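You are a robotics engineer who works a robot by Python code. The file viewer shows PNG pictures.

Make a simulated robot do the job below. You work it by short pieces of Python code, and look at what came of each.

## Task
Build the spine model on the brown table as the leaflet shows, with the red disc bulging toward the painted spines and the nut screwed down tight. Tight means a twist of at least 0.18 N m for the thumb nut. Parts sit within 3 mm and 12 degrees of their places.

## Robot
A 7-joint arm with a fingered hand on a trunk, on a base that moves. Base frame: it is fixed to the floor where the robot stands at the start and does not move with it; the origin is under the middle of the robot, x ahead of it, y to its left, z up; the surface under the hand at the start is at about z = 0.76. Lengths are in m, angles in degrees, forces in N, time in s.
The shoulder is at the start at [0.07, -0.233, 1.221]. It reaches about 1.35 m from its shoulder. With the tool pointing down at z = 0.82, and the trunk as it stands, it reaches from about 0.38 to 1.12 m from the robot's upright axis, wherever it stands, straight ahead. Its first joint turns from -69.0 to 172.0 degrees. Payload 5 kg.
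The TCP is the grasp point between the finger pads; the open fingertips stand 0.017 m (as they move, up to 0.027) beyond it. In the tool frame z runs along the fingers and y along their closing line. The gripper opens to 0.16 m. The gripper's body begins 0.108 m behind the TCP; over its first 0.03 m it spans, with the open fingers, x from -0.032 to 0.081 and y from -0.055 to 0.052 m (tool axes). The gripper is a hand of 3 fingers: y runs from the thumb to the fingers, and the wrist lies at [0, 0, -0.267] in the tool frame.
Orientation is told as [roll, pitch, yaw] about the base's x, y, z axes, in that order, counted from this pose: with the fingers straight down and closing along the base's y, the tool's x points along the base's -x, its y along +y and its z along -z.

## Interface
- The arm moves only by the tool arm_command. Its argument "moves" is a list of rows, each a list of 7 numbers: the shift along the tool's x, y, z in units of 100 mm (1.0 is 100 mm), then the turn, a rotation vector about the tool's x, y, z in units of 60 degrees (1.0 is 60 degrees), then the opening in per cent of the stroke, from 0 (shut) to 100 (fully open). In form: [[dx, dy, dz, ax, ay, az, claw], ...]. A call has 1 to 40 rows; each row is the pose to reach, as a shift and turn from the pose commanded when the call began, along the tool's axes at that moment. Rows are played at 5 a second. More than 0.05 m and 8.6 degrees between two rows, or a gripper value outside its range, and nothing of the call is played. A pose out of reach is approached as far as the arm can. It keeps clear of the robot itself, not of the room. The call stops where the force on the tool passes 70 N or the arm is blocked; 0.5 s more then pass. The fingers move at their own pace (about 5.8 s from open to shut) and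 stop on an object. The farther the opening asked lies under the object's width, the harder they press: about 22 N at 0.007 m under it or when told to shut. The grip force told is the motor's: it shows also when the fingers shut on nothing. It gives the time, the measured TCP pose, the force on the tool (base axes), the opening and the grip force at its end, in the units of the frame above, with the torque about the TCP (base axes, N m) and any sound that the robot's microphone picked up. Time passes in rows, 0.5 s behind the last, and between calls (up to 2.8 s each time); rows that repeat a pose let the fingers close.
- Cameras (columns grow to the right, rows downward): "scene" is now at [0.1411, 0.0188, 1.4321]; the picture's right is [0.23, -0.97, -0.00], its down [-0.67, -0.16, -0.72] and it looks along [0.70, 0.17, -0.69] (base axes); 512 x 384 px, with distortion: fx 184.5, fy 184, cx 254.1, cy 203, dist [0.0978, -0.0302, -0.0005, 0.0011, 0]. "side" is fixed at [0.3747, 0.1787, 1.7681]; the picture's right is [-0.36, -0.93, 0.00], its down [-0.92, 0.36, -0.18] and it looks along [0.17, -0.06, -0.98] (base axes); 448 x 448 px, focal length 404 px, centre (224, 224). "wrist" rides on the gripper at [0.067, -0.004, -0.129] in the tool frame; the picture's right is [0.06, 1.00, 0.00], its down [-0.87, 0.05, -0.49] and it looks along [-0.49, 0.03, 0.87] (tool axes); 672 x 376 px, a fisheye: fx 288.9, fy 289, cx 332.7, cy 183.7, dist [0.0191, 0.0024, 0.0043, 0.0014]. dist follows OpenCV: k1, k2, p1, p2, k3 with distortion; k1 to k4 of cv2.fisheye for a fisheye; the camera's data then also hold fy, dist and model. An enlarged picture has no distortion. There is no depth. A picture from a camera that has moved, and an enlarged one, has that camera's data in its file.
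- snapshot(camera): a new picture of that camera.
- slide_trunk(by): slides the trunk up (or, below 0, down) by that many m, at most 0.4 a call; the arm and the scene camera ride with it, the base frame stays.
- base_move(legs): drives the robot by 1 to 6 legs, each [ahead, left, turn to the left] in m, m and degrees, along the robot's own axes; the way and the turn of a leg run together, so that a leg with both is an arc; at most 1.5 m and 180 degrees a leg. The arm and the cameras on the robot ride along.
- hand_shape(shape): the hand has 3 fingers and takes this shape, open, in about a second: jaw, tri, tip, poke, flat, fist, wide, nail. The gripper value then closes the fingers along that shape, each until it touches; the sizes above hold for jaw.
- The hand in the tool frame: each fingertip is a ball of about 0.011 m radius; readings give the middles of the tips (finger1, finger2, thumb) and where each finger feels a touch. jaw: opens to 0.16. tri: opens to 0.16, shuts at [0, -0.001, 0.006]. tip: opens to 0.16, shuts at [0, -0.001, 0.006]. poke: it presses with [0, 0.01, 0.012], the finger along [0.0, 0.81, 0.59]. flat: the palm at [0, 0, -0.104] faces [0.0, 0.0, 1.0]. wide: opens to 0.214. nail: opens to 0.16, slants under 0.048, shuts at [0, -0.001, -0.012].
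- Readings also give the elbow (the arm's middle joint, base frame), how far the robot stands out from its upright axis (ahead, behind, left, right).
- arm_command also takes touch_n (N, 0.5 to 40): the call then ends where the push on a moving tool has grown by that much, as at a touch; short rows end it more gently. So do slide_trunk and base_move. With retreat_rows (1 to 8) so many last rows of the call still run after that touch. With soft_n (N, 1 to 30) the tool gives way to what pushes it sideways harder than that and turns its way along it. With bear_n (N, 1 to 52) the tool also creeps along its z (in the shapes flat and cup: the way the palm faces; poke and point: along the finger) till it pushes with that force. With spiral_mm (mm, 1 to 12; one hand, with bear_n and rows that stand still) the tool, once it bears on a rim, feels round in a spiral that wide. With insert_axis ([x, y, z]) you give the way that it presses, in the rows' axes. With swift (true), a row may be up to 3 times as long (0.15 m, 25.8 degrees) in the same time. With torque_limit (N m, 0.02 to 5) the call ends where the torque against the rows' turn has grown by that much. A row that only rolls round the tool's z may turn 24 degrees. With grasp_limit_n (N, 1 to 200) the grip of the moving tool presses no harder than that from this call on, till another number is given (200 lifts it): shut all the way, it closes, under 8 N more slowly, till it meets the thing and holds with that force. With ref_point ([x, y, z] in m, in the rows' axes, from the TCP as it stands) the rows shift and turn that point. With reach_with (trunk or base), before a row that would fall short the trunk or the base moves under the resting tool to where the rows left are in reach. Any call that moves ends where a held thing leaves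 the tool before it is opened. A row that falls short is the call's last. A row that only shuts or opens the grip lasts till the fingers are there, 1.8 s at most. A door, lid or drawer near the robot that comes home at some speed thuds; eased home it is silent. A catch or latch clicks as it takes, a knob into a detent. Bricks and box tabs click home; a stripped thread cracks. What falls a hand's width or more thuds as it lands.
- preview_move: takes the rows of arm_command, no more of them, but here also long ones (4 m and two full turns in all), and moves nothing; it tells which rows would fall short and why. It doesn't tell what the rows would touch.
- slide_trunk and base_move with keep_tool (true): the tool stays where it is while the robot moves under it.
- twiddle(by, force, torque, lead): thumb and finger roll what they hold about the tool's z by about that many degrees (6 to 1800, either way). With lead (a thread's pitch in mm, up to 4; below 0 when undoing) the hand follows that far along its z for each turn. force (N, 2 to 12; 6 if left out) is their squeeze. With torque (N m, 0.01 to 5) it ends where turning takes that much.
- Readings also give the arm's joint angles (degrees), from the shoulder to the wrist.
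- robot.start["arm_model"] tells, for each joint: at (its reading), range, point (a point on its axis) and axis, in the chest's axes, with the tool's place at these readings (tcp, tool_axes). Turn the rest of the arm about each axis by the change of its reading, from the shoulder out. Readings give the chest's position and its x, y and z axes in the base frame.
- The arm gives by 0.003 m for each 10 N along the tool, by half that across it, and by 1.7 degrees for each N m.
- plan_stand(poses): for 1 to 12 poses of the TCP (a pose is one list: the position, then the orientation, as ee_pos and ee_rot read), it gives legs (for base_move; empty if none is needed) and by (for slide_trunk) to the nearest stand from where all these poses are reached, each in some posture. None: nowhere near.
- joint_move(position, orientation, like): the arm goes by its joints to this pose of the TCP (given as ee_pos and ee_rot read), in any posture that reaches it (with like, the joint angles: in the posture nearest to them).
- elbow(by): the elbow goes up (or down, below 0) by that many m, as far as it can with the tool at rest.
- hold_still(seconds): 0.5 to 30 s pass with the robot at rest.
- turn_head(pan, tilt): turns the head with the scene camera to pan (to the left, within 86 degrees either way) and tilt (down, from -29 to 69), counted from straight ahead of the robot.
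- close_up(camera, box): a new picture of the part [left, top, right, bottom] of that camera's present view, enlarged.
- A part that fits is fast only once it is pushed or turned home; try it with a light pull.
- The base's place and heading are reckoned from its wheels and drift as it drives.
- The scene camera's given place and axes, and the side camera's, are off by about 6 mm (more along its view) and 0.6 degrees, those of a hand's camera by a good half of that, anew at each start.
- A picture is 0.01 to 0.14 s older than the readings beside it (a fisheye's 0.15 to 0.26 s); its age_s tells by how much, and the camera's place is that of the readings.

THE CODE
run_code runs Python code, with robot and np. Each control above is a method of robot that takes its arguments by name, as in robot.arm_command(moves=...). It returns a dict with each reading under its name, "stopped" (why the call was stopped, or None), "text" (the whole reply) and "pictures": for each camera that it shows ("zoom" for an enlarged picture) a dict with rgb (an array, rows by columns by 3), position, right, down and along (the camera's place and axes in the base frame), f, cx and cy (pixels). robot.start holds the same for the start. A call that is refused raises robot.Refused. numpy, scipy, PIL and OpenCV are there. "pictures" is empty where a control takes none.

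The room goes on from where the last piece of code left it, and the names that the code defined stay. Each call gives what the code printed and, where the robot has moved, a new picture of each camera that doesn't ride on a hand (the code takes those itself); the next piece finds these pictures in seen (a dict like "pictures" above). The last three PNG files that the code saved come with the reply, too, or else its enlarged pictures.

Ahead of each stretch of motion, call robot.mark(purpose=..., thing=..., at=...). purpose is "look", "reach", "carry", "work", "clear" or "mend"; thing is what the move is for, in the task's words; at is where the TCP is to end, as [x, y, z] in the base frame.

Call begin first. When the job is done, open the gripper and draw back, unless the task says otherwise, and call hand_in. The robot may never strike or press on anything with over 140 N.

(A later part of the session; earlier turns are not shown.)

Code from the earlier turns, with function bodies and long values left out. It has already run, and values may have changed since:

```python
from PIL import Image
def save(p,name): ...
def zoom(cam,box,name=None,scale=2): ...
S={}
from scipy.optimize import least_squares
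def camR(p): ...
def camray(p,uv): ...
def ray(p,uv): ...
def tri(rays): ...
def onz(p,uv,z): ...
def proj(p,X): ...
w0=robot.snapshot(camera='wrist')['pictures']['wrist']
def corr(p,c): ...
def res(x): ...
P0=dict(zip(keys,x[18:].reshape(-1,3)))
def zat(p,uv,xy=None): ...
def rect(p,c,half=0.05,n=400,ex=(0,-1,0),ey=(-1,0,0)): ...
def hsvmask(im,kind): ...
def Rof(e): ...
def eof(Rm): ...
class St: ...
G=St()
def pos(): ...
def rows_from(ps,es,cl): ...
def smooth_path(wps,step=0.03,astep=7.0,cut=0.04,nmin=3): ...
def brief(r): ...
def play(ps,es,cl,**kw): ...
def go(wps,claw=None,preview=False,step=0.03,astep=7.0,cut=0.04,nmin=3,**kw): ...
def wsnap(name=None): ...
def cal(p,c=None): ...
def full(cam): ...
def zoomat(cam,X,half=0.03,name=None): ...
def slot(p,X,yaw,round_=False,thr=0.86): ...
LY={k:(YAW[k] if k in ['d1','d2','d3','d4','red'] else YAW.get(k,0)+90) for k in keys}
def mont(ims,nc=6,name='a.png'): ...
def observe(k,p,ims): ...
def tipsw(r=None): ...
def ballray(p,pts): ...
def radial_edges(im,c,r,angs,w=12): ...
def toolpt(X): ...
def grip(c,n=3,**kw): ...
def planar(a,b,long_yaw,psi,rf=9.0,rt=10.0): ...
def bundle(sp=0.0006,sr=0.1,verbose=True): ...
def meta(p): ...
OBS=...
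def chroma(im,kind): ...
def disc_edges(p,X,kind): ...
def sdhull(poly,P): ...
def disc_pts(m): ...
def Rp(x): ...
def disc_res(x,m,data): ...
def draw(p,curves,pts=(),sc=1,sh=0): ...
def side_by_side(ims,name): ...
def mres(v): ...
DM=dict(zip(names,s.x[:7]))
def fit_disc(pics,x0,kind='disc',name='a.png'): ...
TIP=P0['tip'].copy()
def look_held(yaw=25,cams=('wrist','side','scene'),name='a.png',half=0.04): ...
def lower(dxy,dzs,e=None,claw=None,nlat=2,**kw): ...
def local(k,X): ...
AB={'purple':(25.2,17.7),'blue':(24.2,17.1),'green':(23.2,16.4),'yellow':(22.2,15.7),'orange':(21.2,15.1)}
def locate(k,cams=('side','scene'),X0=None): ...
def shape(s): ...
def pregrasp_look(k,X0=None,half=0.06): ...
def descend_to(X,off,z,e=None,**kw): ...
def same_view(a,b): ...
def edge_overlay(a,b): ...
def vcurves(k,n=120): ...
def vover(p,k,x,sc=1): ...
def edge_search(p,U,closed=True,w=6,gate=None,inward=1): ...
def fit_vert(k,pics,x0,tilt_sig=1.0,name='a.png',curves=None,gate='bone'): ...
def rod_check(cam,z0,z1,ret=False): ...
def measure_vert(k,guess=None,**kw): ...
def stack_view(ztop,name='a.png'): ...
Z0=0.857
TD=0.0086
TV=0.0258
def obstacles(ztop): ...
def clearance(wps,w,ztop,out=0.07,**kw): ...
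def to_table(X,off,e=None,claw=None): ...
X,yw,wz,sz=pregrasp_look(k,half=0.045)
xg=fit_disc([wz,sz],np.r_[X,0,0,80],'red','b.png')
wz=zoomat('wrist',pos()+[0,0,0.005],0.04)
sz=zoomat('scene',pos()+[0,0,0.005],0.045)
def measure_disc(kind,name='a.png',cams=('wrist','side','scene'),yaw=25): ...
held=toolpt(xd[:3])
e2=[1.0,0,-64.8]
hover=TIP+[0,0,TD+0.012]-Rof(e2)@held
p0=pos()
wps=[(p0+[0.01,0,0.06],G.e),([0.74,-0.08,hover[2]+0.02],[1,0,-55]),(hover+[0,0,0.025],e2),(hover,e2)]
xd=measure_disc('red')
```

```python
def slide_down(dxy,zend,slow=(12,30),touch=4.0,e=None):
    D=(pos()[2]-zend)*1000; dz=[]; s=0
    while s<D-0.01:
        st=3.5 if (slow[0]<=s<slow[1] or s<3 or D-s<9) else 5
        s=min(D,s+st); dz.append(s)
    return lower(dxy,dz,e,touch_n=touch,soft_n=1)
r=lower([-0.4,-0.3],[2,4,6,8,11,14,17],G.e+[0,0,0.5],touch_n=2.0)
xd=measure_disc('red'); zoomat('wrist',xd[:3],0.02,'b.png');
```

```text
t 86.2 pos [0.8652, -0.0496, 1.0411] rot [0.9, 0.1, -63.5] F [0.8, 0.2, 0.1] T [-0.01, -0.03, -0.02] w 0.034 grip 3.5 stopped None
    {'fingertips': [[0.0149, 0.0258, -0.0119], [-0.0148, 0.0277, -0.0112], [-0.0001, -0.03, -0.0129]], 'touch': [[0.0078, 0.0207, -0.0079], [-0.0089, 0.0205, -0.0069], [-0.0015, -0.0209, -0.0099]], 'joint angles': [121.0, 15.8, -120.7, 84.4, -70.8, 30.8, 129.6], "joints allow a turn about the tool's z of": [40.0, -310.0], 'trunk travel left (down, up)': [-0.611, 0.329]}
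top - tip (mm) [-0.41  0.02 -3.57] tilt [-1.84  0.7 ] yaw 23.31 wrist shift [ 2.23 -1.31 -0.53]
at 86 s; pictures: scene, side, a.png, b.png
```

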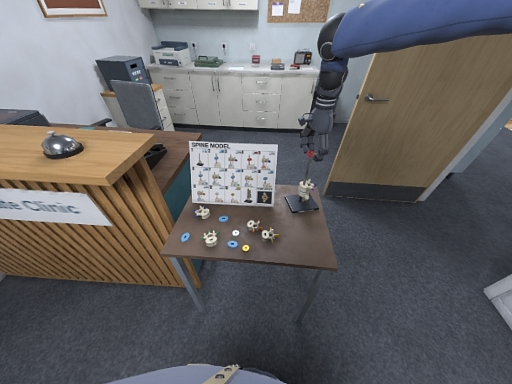

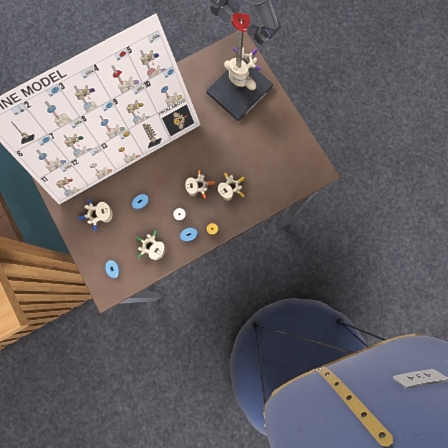

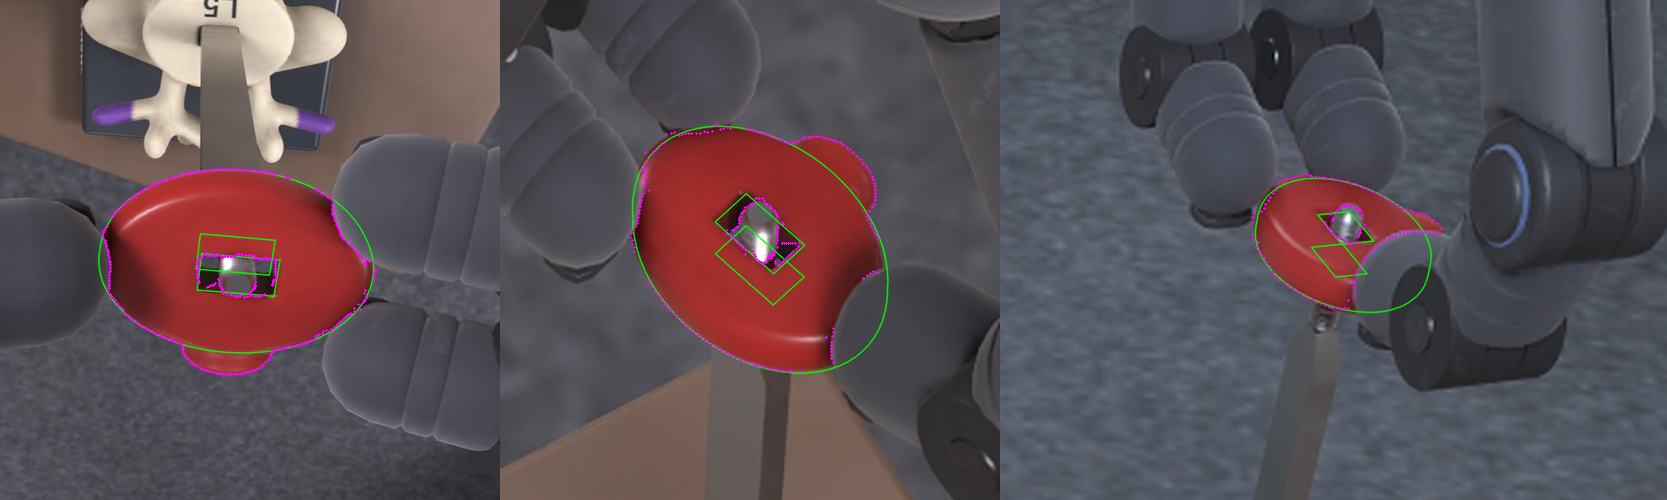

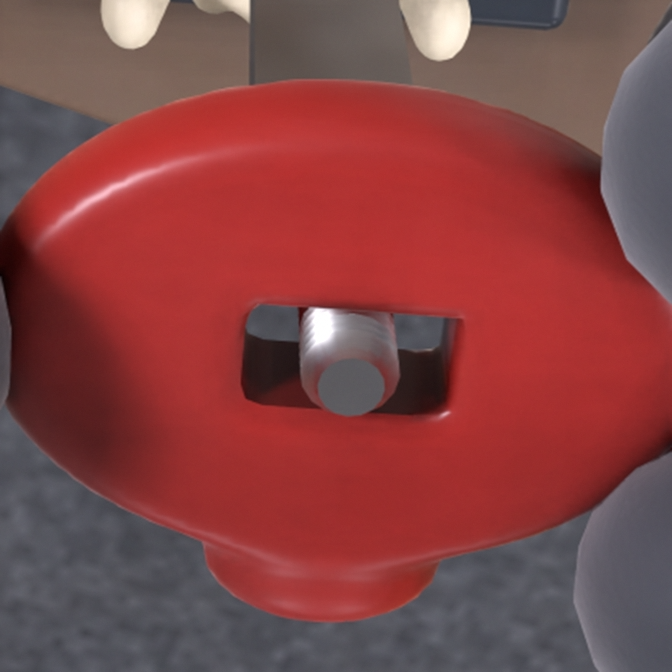

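```python
r=slide_down([0.1,0],0.958,e=G.e+[0,0,1.5])
xd=measure_disc('red','b.png')
if pos()[2]<0.97:
    robot.mark(purpose='clear',thing='red disc',at=[0.78,0.05,0.97])
    grip(33,2)
    stack_view(Z0+2*TD+TV)
o,ims=locate('blue')
```

```text
t 90.4 pos [0.8661, -0.0509, 0.9572] rot [0.8, 0.0, -62.1] F [0.1, 1.5, -1.0] T [-0.01, -0.02, 0.0] w 0.0337 grip 4.8 stopped None
    {'fingertips': [[0.0149, 0.0258, -0.0119], [-0.0148, 0.0277, -0.0112], [-0.0005, -0.0313, -0.0126]], 'touch': [[0.0086, 0.0192, -0.0085], [-0.01, 0.0213, -0.0081], [-0.0015, -0.021, -0.01]], 'joint angles': [115.3, 16.5, -120.7, 85.8, -68.1, 24.9, 130.0], "joints allow a turn about the tool's z of": [40.0, -310.0], 'trunk travel left (down, up)': [-0.611, 0.329]}
top - tip (mm) [ -0.39  -0.26 -86.8 ] tilt [-2.33  0.74] yaw 24.78 wrist shift [ 2.39 -1.52 -1.87]
t 91.8 pos [0.8661, -0.0511, 0.9574] rot [0.8, 0.0, -62.1] F [-0.7, 0.1, -0.3] T [-0.01, 0.0, -0.03] w 0.0523 grip 0.1 stopped None
    {'mean force': [-0.3, 0.16, -0.16], 'fingertips': [[0.0148, 0.0367, -0.0078], [-0.0146, 0.0366, -0.0083], [-0.0002, -0.0376, -0.0097]], 'joint angles': [115.3, 16.5, -120.7, 85.8, -68.1, 24.9, 130.0], "joints allow a turn about the tool's z of": [40.0, -310.0], 'trunk travel left (down, up)': [-0.611, 0.329]}
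blue side (array([0.6785, 0.3852, 0.7863]), array([-0.1, -0.1]), np.float64(172.2), array([13.6,  7.8]))
blue scene (array([0.6785, 0.3852, 0.7863]), array([-0.1, -0. ]), np.float64(173.4), array([13.4,  7.9]))
at 92 s; pictures: scene, side, b.png, a.png
```

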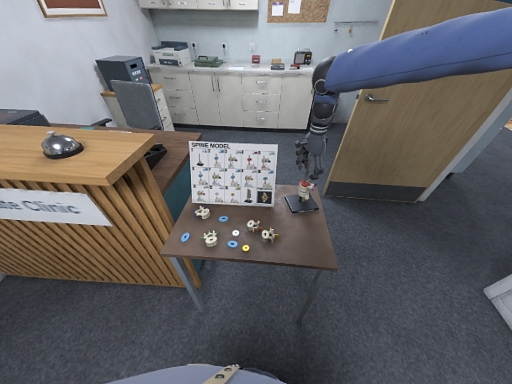

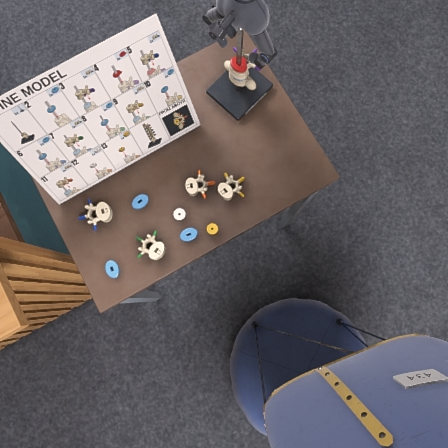

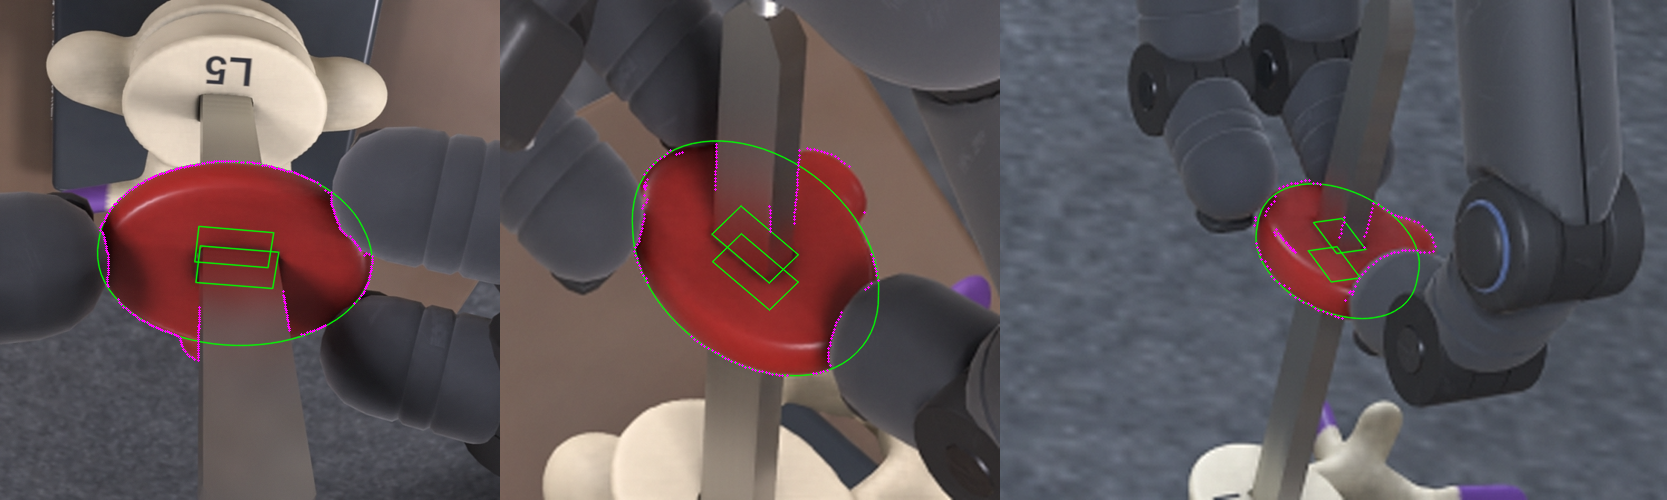

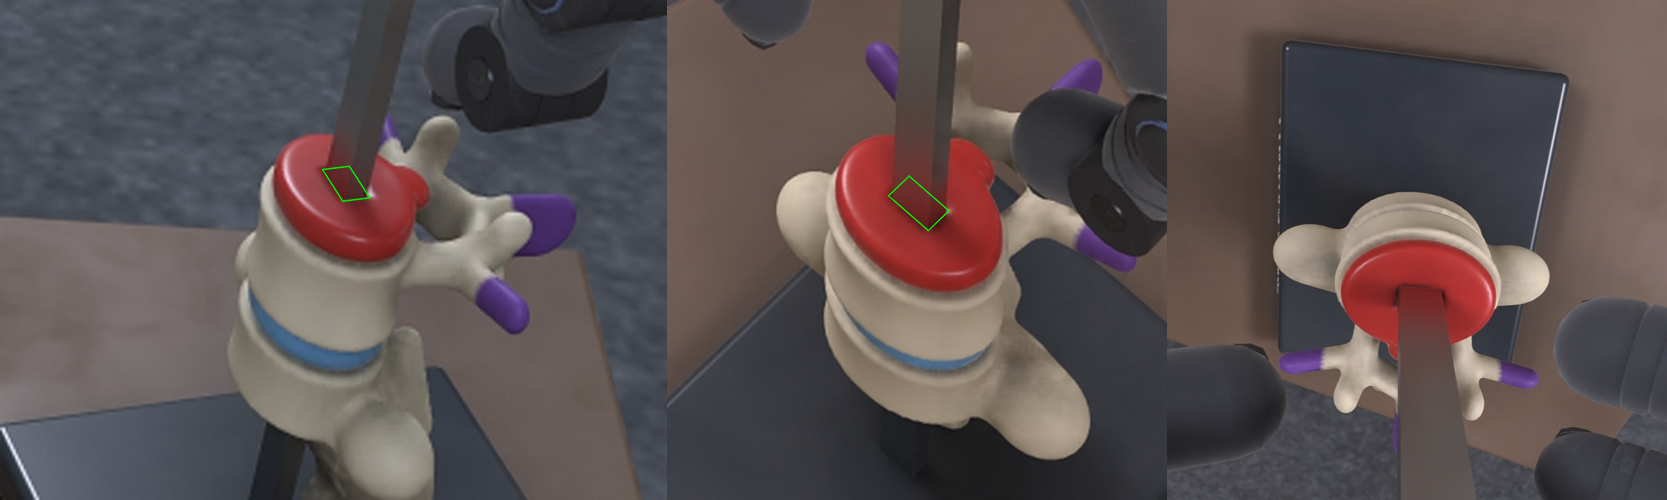

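```python
s0=dict(robot.start['pictures']['scene']); s0['cam']='s'
for z in (1.0,1.1): print([onz(cal(s0),uv,z) for uv in [(155,135),(107,184)]])
w0['cam']='w'; S['leaf']['cam']='s'
LEAF=np.array([tri([ray(cal(S['leaf']),a),ray(cal(w0),b)])[0] for a,b in [((442,342),(254,157)),((50,325),(483,137)),((461,45),(243,336))]]); print(LEAF)
k='blue'; psi=93.0; e=[1.5,0,psi]
off,wd=planar(AB[k][0]-2,AB[k][1]-1.5,LY[k],psi,10.5,11.8); gp=P0[k]-Rof(e)@np.r_[off,0.0]; print(off,wd,gp)
p0=pos(); xt=G.Rc[:,0]
wps=[(p0+xt*0.06+[0,0,0.025],G.e),([0.76,0.07,0.99],[1,0,-35])]
clearance(wps,0.055,Z0+2*TD+TV)
w2=[(gp+[-0.01,0,0.12],e),(gp+[0,0,0.035],e)]
clearance(wps+w2,0.10,Z0+2*TD+TV,out=0.04); go(wps+w2+[(gp,e)],preview=True)
```

```text
[array([0.9476, 0.7394, 1.    ]), array([0.5453, 0.6544, 1.    ])]
[array([0.7597, 0.572 , 1.1   ]), array([0.4511, 0.5068, 1.1   ])]
[[0.8113 0.0759 0.7699]
 [0.7441 0.4924 0.7612]
 [0.9628 0.1021 1.0259]]
[0.0016 0.0026] 0.03785856617094335 [0.6811 0.387  0.7862]
rod [ 11  17  26  43  63  83 103 115 121]
stack [ 34  47  59  70  84 101 120 135 142]
leaf [68 54 33 28 34 38 55 66 72]
rod [ 11  19  31  53  76  98 115 125 132 141 153 160 170 182 198 215 232 249 267 288 311 332 348 359 372 382 382 381 380]
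stack [ 46  55  68  86 104 125 137 144 146 146 148 153 161 172 186 203 219 235 254 274 296 320 345 368 376 379 372 368 366]
leaf [ 69  53  33  38  42  56  69  79  86  93 100 108 117 122 115 106  98  90  83  77  72  68  65  62  58  44  26  15  10]
30 every row is in reach
fingertips at the last pose, as now bent (base frame): [[0.645, 0.37, 0.794], [0.643, 0.4, 0.794], [0.719, 0.389, 0.794]]
at 92 s; pictures: scene, side
```

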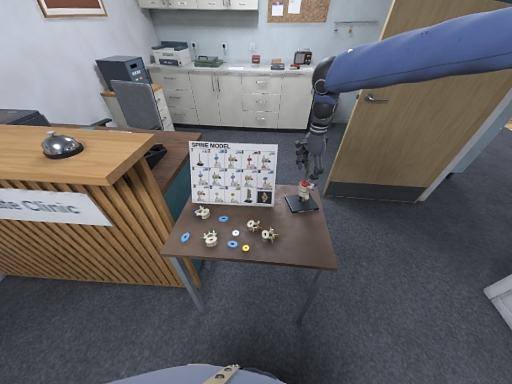

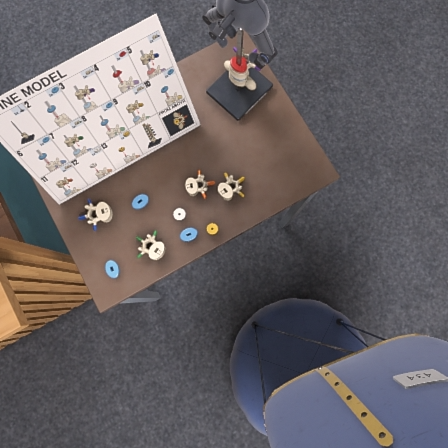

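```python
go(wps,36)
robot.mark(purpose='reach',thing='blue vertebra L4',at=[float(v) for v in gp])
shape('jaw')
go(w2,35,nmin=18,cut=0.06)
X,yw,wz,sz=pregrasp_look(k); wsnap('b.png');
```

```text
t 94.1 pos [0.7606, 0.071, 0.9888] rot [1.2, 0.0, -35.1] F [0.3, -0.1, -1.0] T [0.02, 0.0, -0.03] w 0.0568 grip 0.0 stopped None
    {'fingertips': [[0.0146, 0.0401, -0.0039], [-0.0148, 0.0381, -0.0045], [0.0003, -0.0406, -0.0061]], 'joint angles': [119.1, 11.0, -115.9, 96.7, -65.9, 25.1, 120.0], "joints allow a turn about the tool's z of": [50.0, -310.0], 'trunk travel left (down, up)': [-0.611, 0.329]}
t 95.0 pos [0.7593, 0.0709, 0.9892] rot [1.2, 0.0, -35.2] F [0.2, -0.1, 0.4] T [-0.02, -0.01, 0.0] w 0.1582 grip 0.0 stopped None
    {'fingertips': [[0.015, 0.0866, 0.0075], [-0.0146, 0.0866, 0.007], [0.0002, -0.0913, 0.005]], 'joint angles': [119.0, 11.0, -115.8, 96.7, -65.9, 25.1, 120.1], 'trunk travel left (down, up)': [-0.611, 0.329]}
t 100.8 pos [0.6817, 0.3858, 0.8207] rot [1.4, 0.2, 93.1] F [-0.3, 0.3, -0.2] T [0.03, -0.01, 0.02] w 0.0566 grip 0.2 stopped None
    {'fingertips': [[0.0154, 0.0396, 0.0063], [-0.015, 0.0383, 0.0062], [-0.0005, -0.0398, 0.0048]], 'joint angles': [106.4, -21.1, -118.1, 72.6, -61.4, 25.5, 3.1], "joints allow a turn about the tool's z of": [180.0, -10.0], 'trunk travel left (down, up)': [-0.611, 0.329]}
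wrist sees [0.6794 0.3738 0.7863] [  0.8 -11.5   0. ] 251.6 [7.2 5.2] tool [0.0118 0.0021 0.0345]
at 101 s; pictures: scene, side, a.png, b.png
```

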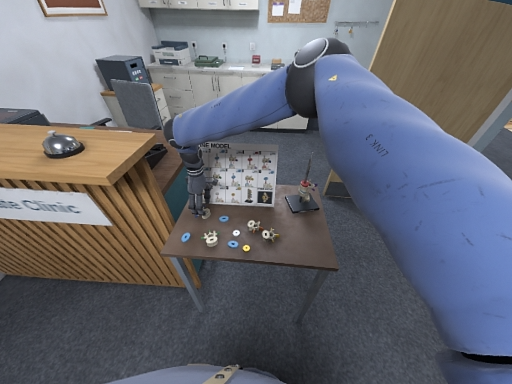

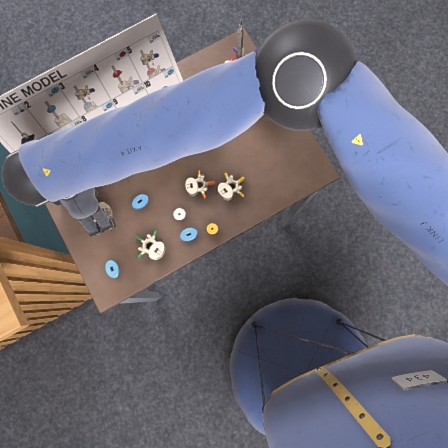

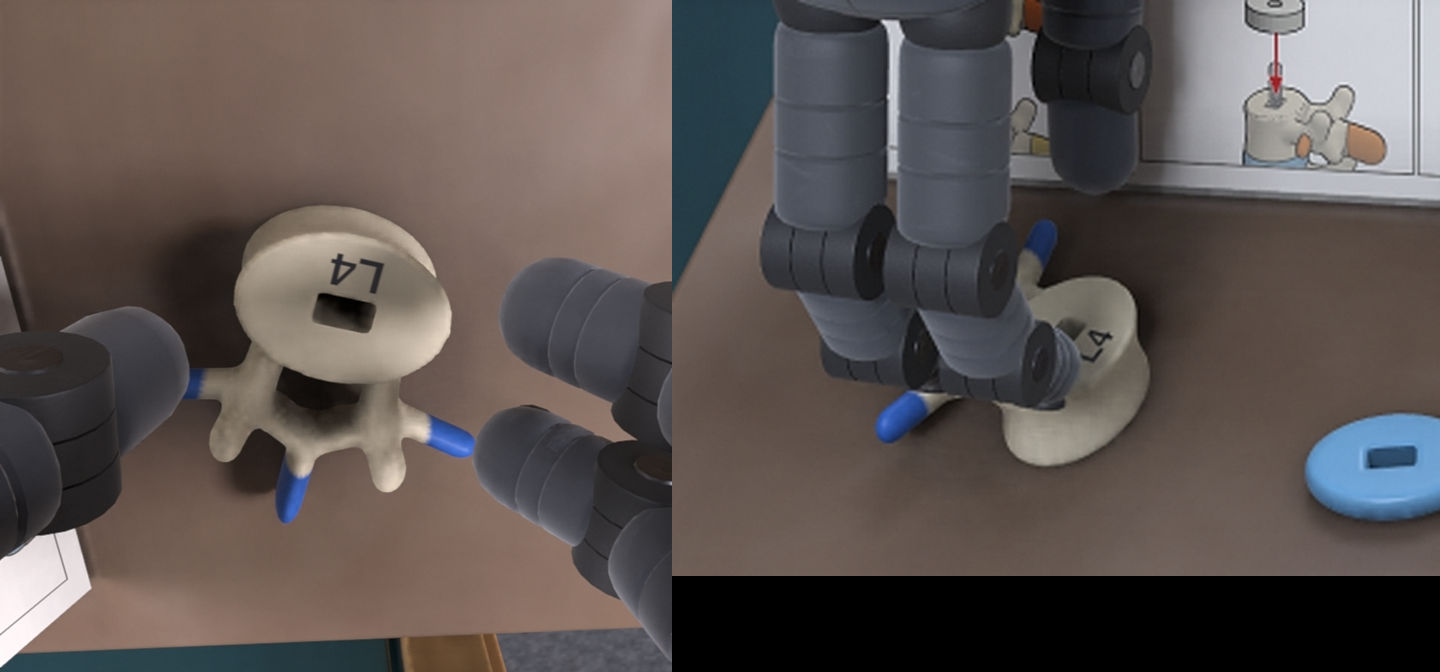

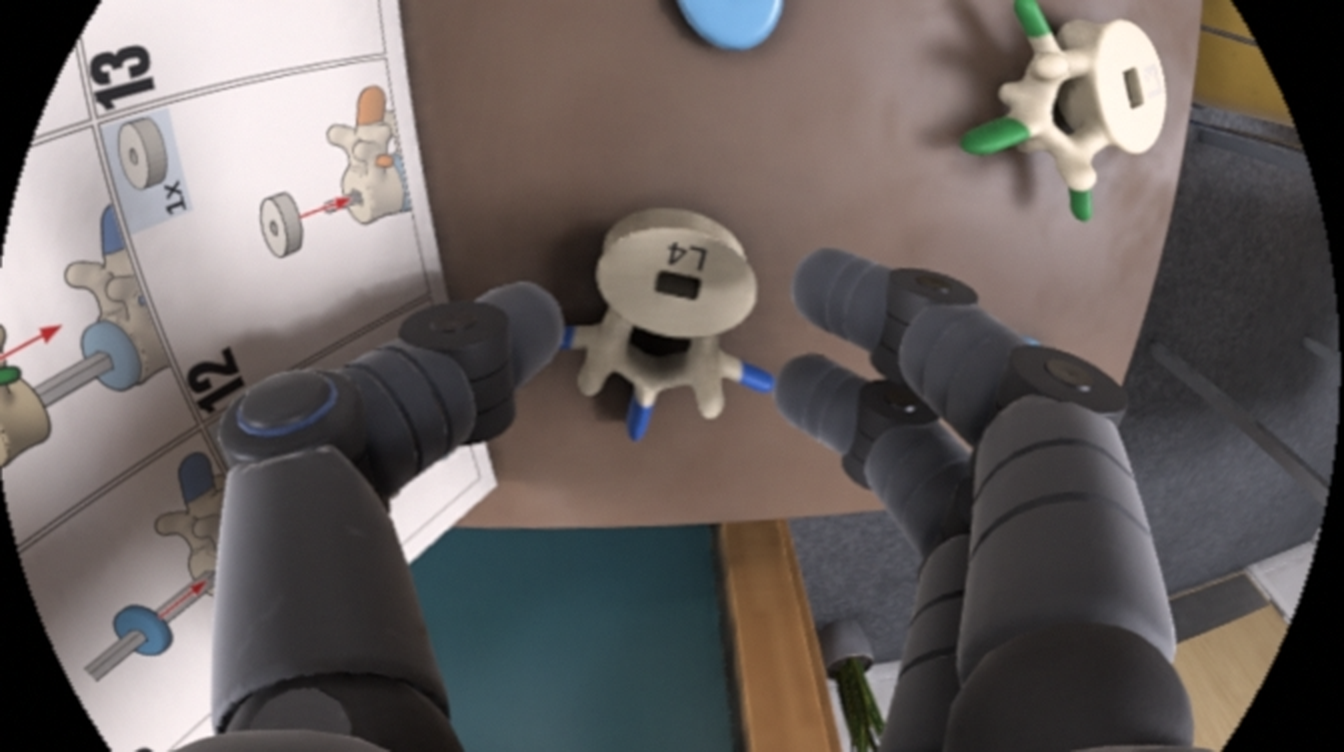

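```python
_slot=slot
def slot(p,X,yaw,round_=False):
    best=None
    for thr in (0.86,0.78,0.7,0.6,0.5):
        r=_slot(p,X,yaw,thr=thr)
        if r[0] is None: continue
        if (abs(r[2][0]-13.6)<0.7 and abs(r[2][1]-7.5)<0.7) or (abs(r[2][0]-7)<0.5 and abs(r[2][1]-7)<0.5 and np.linalg.norm(r[0]-X)<0.007): return r
    return None,None,None,r[3]
X,yw,wz,sz=pregrasp_look(k)
assert X is not None and np.linalg.norm(X-P0[k])<0.005
OBS.append((k,meta(wz),proj(cal(wz),X)[0]))
r=descend_to(X,off,0.7865,touch_n=3)
if not r['stopped']: grip(0,2,grasp_limit_n=10)
X,yw,wz,sz=pregrasp_look(k)
```

```text
wrist sees [0.6775 0.3834 0.7863] [-1.1 -1.9  0. ] 174.0 [13.5  8. ] tool [0.0021 0.0035 0.0345]
t 102.5 pos [0.6795, 0.3863, 0.7884] rot [1.6, 0.2, 93.0] F [0.1, 0.3, -1.0] T [0.0, 0.0, 0.01] w 0.0566 grip 0.0 stopped None
    {'fingertips': [[0.0154, 0.0396, 0.0063], [-0.015, 0.0383, 0.0062], [-0.0005, -0.0398, 0.0048]], 'joint angles': [102.0, -20.9, -117.0, 71.0, -63.6, 21.7, 1.0], "joints allow a turn about the tool's z of": [180.0, -20.0], 'trunk travel left (down, up)': [-0.611, 0.329]}
t 104.3 pos [0.6799, 0.385, 0.7866] rot [1.5, 0.3, 93.2] F [0.0, 0.2, 0.3] T [-0.01, 0.0, 0.01] w 0.04 grip 10.0 stopped None
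    {'mean force': [0.0, 0.05, -0.21], 'fingertips': [[0.0153, 0.0266, 0.0057], [-0.015, 0.0313, 0.0065], [0.0, -0.0313, 0.0044]], 'touch': [[0.0095, 0.0218, 0.006], [-0.0098, 0.0242, 0.0056], [0.0001, -0.0219, 0.005]], 'joint angles': [102.0, -20.9, -117.0, 71.2, -63.6, 21.6, 1.0], "joints allow a turn about the tool's z of": [180.0, -20.0], 'trunk travel left (down, up)': [-0.611, 0.329]}
wrist sees [0.6758 0.3834 0.7863] [-2.8 -1.9  0. ] 172.4 [13.7  7.9] tool [0.0014 0.0042 0.0004]
at 104 s; pictures: scene, side, a.png
```

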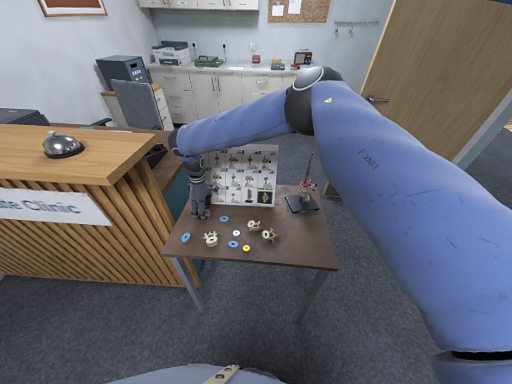

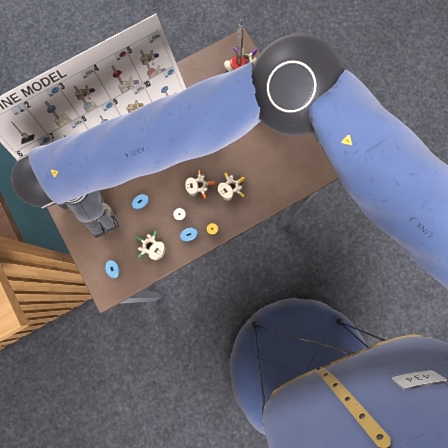

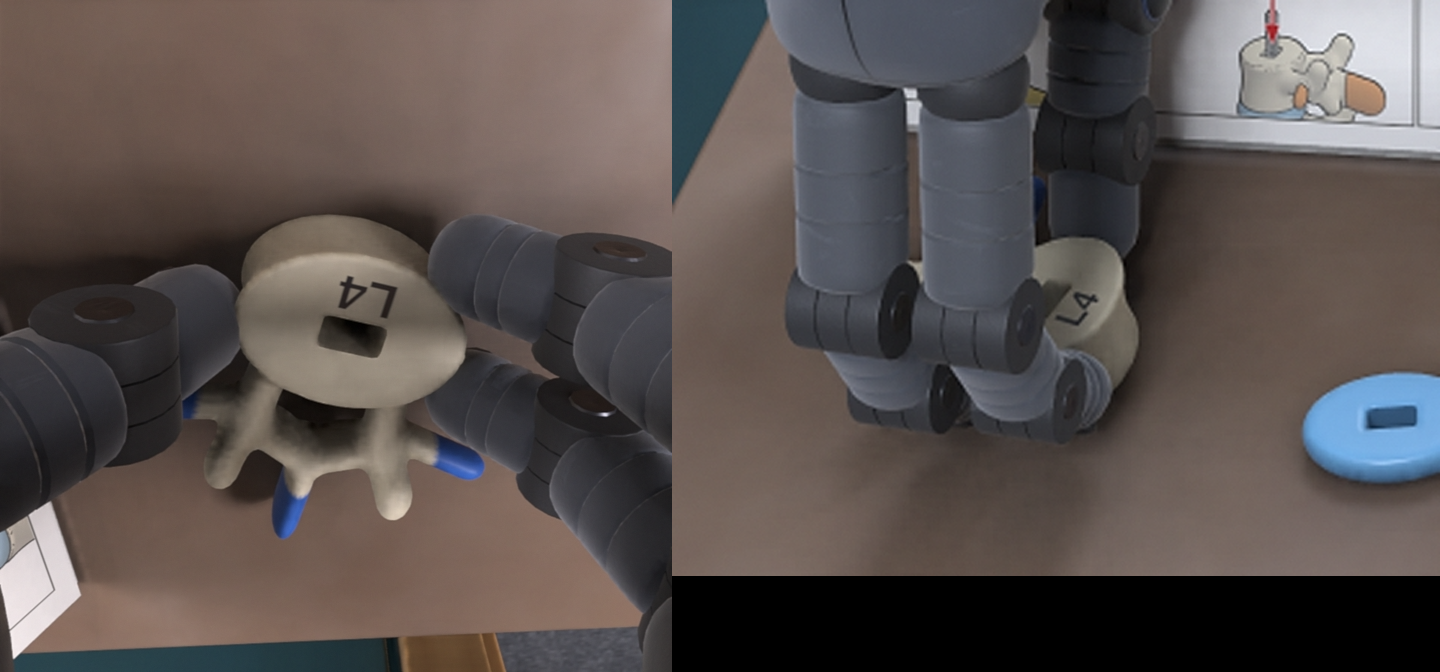

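```python
def bias(psi): return np.array([np.interp(psi,[-60,12,105],[1.8,0,-0.5]),np.interp(psi,[-60,12,105],[-1.3,-1.8,-1.0]),-1.0])/1000
def carry_vert(k,name,X,yw,wz,ztop,mid):
    global held,grasp_w
    held=toolpt(X); grasp_w=wz
    psi2=(-65-(yw-90-G.e[2])+120)%360-120; e2=[G.e[0],G.e[1],psi2]
    hover=TIP+[0,0,TV+0.012]-Rof(e2)@held+bias(psi2); p0=pos()
    robot.mark(purpose='carry',thing=name,at=[float(hover[0]),float(hover[1]),float(max(0.957,ztop+TV))])
    wps=[(p0+[0,0,0.08],G.e),([mid[0],mid[1],hover[2]+0.02],G.e+(np.array(e2)-G.e)*0.8),(hover+[0,0,0.025],e2),(hover,e2)]
    print(psi2); go(wps,0)
    xv=measure_vert(k); rod_check('side',max(0.96,ztop+0.01),1.012); rod_check('scene',max(0.96,ztop+0.01),1.012)
    Image.fromarray(edge_overlay(grasp_w,zoomat('wrist',xv[:3],0.06))).save('b.png'); return xv
xv=carry_vert(k,'blue vertebra L4',X,yw,wz,Z0+2*TD+TV,(0.79,0.05))
```

```text
-54.379281883122076
t 111.0 pos [0.8646, -0.0518, 1.0921] rot [1.5, -0.1, -54.5] F [0.3, -0.7, -0.3] T [-0.01, 0.01, -0.01] w 0.0393 grip 9.4 stopped None
    {'fingertips': [[0.0153, 0.0266, 0.0057], [-0.0146, 0.0308, 0.0063], [0.0002, -0.0301, 0.0048]], 'touch': [[0.0091, 0.0211, 0.0061], [-0.0099, 0.024, 0.006], [0.0001, -0.0223, 0.0052]], 'joint angles': [125.0, 15.2, -121.8, 83.6, -71.3, 34.5, 119.6], "joints allow a turn about the tool's z of": [50.0, -300.0], 'trunk travel left (down, up)': [-0.611, 0.329]}
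top - tip (mm) [-0.62  1.18 37.26] tilt [-0.13 -0.47] yaw 24.13 wrist shift [ 0.86 -0.42 -0.29]
rod side [0.03 0.  ] mean 0.02 along [0.42 0.91]
rod scene [0.03 0.  ] mean 0.02 along [0.09 1.  ]
at 111 s; pictures: scene, side, a.png, b.png
```

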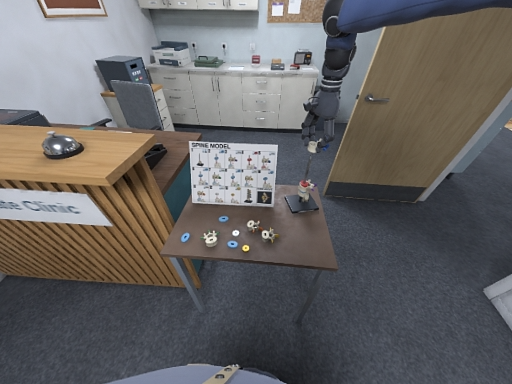

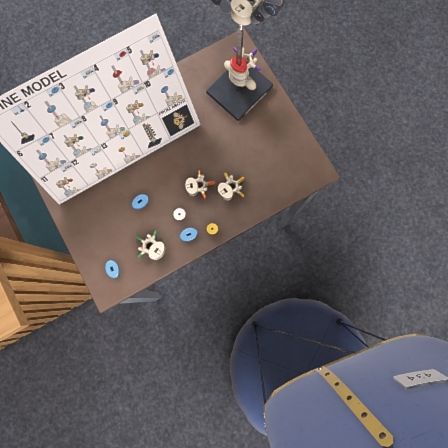

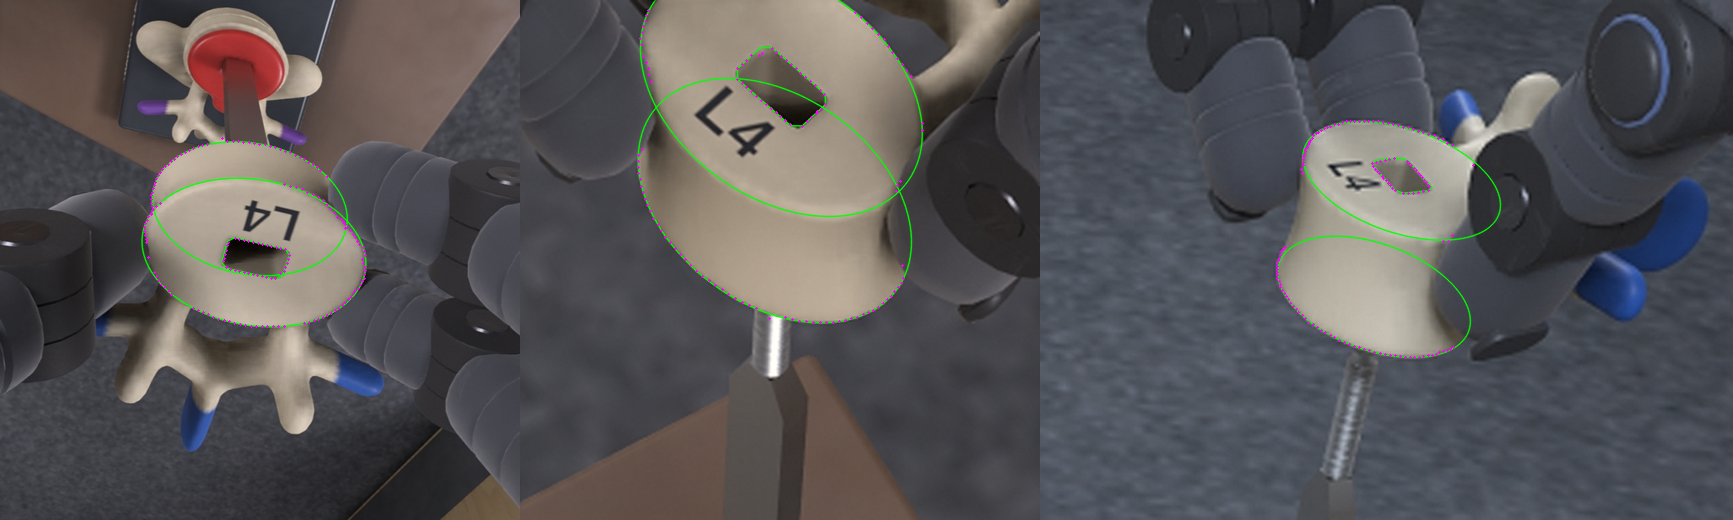

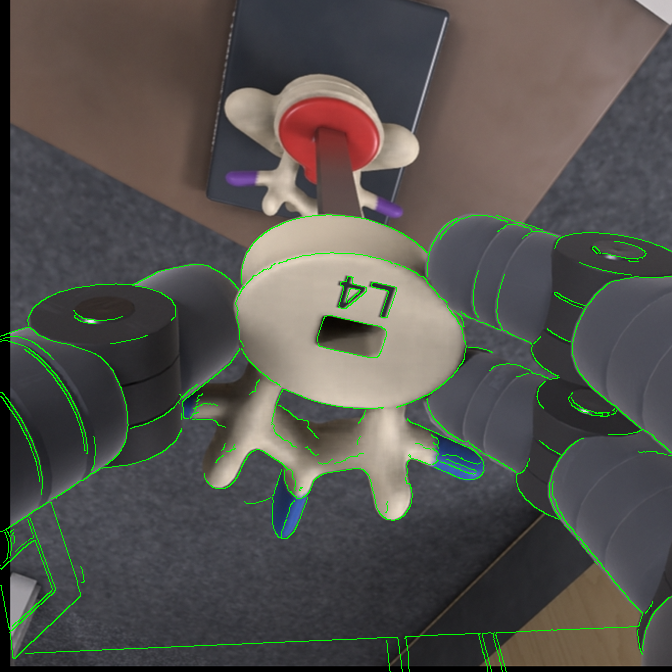

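```python
lower([0.5,-1.15],[3,6,8,10,12,14,16,19,23,27,31,35],G.e+[0,0,0.7],touch_n=2.0)
xv=measure_vert(k)
```

```text
t 114.2 pos [0.8655, -0.0534, 1.0594] rot [1.4, -0.1, -54.0] F [-0.5, 1.6, -0.6] T [-0.01, -0.02, -0.03] w 0.0393 grip 10.4 stopped stopped in row 12: the force on the tool changed by as much as was asked; the commanded pose now lies on the row's line, as far along as the tool got
    {'fingertips': [[0.0153, 0.0266, 0.0057], [-0.0146, 0.0308, 0.0063], [0.0002, -0.0301, 0.0048]], 'touch': [[0.009, 0.021, 0.0058], [-0.0088, 0.0238, 0.0054], [-0.0004, -0.0217, 0.0053]], 'joint angles': [122.7, 16.0, -121.5, 84.7, -70.2, 32.0, 120.1], "joints allow a turn about the tool's z of": [50.0, -300.0], 'trunk travel left (down, up)': [-0.611, 0.329], 'stopped in row 12': "the force on the tool changed by as much as was asked; the commanded pose now lies on the row's line, as far along as the tool got"}
top - tip (mm) [-0.38 -0.75  4.81] tilt [-0.02 -0.25] yaw 24.91 wrist shift [ 2.3  -1.88  0.71]
at 114 s; pictures: scene, side, a.png
```

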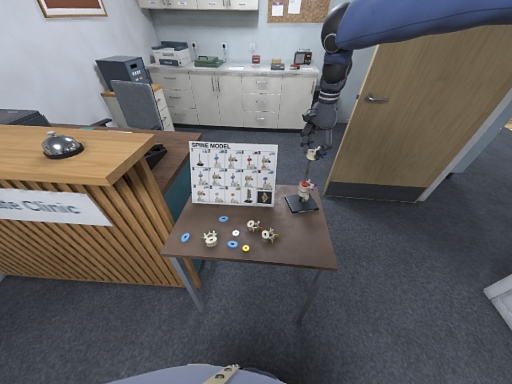

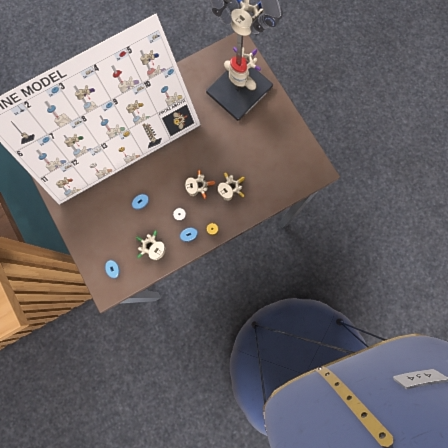

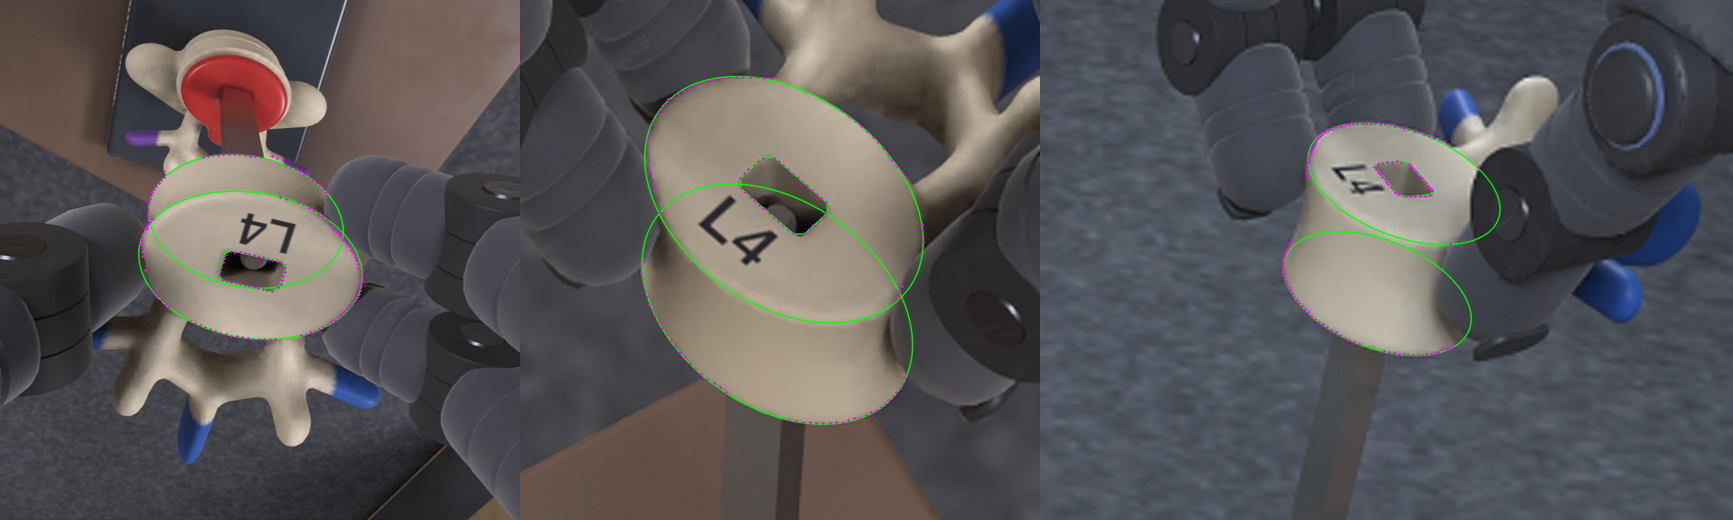

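```python
r=slide_down([0.1,0.9],0.957,slow=(3,20))
xv=measure_vert(k,name='b.png')
if pos()[2]<0.965:
    robot.mark(purpose='clear',thing='blue vertebra L4',at=[0.76,0.07,0.99])
    grip(37,2)
    stack_view(Z0+2*TD+2*TV)
o,ims=locate('d2')
```

```text
t 117.8 pos [0.8651, -0.0521, 0.9991] rot [1.5, 0.0, -53.9] F [-0.3, 2.4, -0.9] T [0.02, 0.02, 0.0] w 0.0391 grip 10.3 stopped stopped in row 16: the force on the tool changed by as much as was asked; the commanded pose now lies on the row's line, as far along as the tool got
    {'fingertips': [[0.0153, 0.0266, 0.0057], [-0.0146, 0.0308, 0.0063], [0.0002, -0.0301, 0.0048]], 'touch': [[0.0094, 0.0213, 0.0064], [-0.0087, 0.0242, 0.0063], [-0.0003, -0.0221, 0.0053]], 'joint angles': [118.4, 16.8, -121.0, 86.1, -68.4, 27.4, 121.5], "joints allow a turn about the tool's z of": [50.0, -300.0], 'trunk travel left (down, up)': [-0.611, 0.329], 'stopped in row 16': "the force on the tool changed by as much as was asked; the commanded pose now lies on the row's line, as far along as the tool got"}
top - tip (mm) [ -0.23  -0.63 -55.99] tilt [-0.   -0.23] yaw 24.88 wrist shift [ 0.97 -1.32 -0.54]
d2 side (array([0.6738, 0.2928, 0.7692]), array([-0. , -0.1]), np.float64(-70.6), array([13.6,  7.6]))
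d2 scene (array([0.6738, 0.2927, 0.7692]), array([ 0. , -0.1]), np.float64(-70.7), array([13.8,  8. ]))
at 118 s; pictures: scene, side, b.png
```

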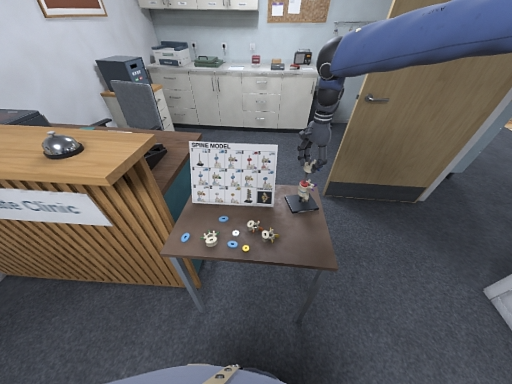

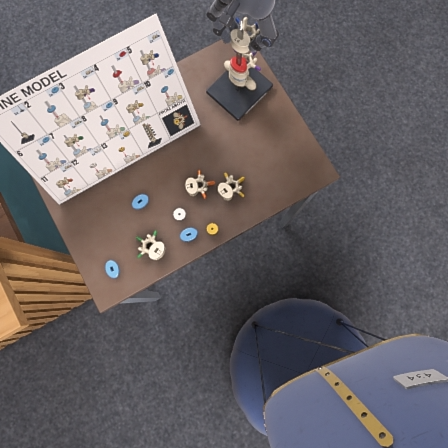

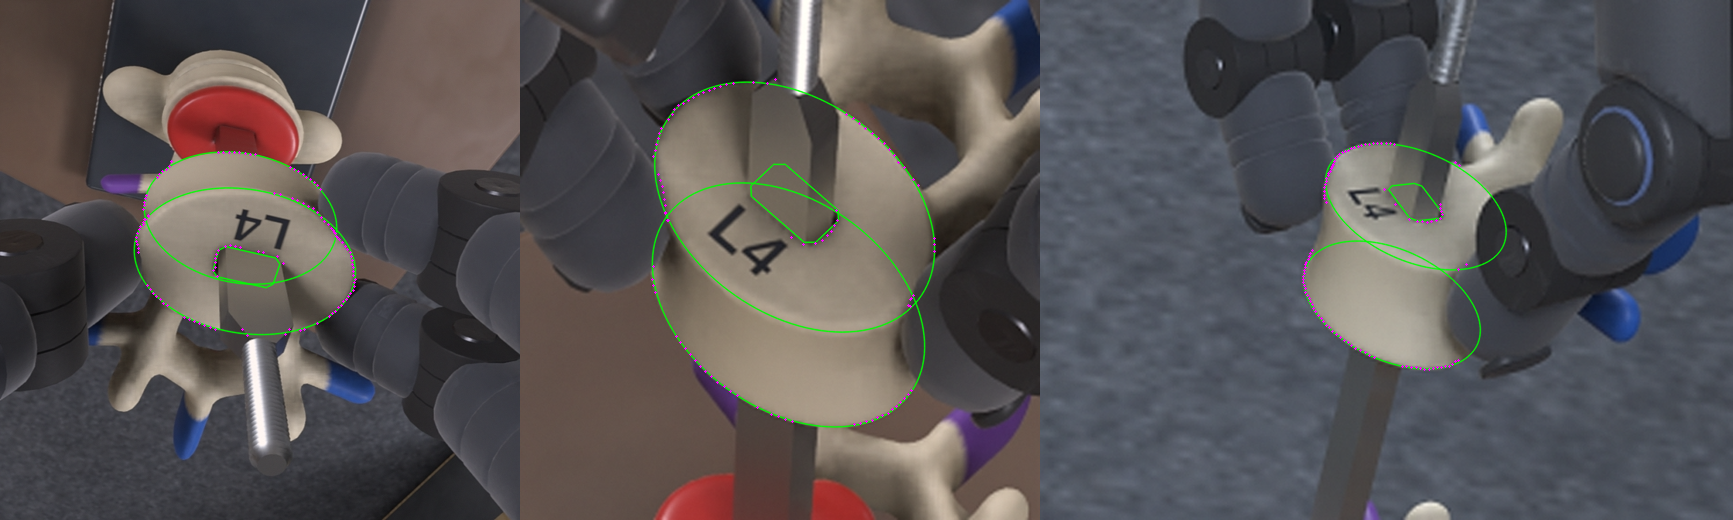

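```python
r=slide_down([0.0,1.1],0.957,slow=(0,0),touch=5)
xv=measure_vert(k,name='b.png')
if pos()[2]<0.965:
    robot.mark(purpose='clear',thing='blue vertebra L4',at=[0.76,0.07,0.99])
    grip(37,2)
    stack_view(Z0+2*TD+2*TV)
```

```text
t 120.2 pos [0.8659, -0.0533, 0.9569] rot [1.6, 0.0, -54.1] F [-0.2, 1.9, -0.5] T [0.01, -0.01, 0.0] w 0.0391 grip 9.4 stopped None
    {'fingertips': [[0.0153, 0.0266, 0.0057], [-0.0146, 0.0308, 0.0063], [0.0002, -0.0301, 0.0048]], 'touch': [[0.0087, 0.0202, 0.0064], [-0.0081, 0.024, 0.006], [0.0002, -0.0224, 0.0047]], 'joint angles': [115.4, 17.0, -121.0, 86.5, -67.1, 24.4, 122.2], "joints allow a turn about the tool's z of": [50.0, -300.0], 'trunk travel left (down, up)': [-0.611, 0.329]}
top - tip (mm) [ -0.14  -0.56 -97.9 ] tilt [-0.07 -0.57] yaw 24.69 wrist shift [ 1.15 -1.65 -0.99]
t 121.6 pos [0.8661, -0.0536, 0.9569] rot [1.6, -0.1, -54.1] F [-0.4, 0.1, 0.1] T [-0.02, 0.02, 0.0] w 0.0592 grip 0.0 stopped None
    {'mean force': [-0.11, 0.52, -0.16], 'fingertips': [[0.0153, 0.0397, 0.0061], [-0.0156, 0.0402, 0.0059], [0.0001, -0.0415, 0.0055]], 'joint angles': [115.4, 17.0, -121.0, 86.5, -67.1, 24.4, 122.2], "joints allow a turn about the tool's z of": [50.0, -300.0], 'trunk travel left (down, up)': [-0.611, 0.329]}
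at 122 s; pictures: scene, side, b.png, a.png
```

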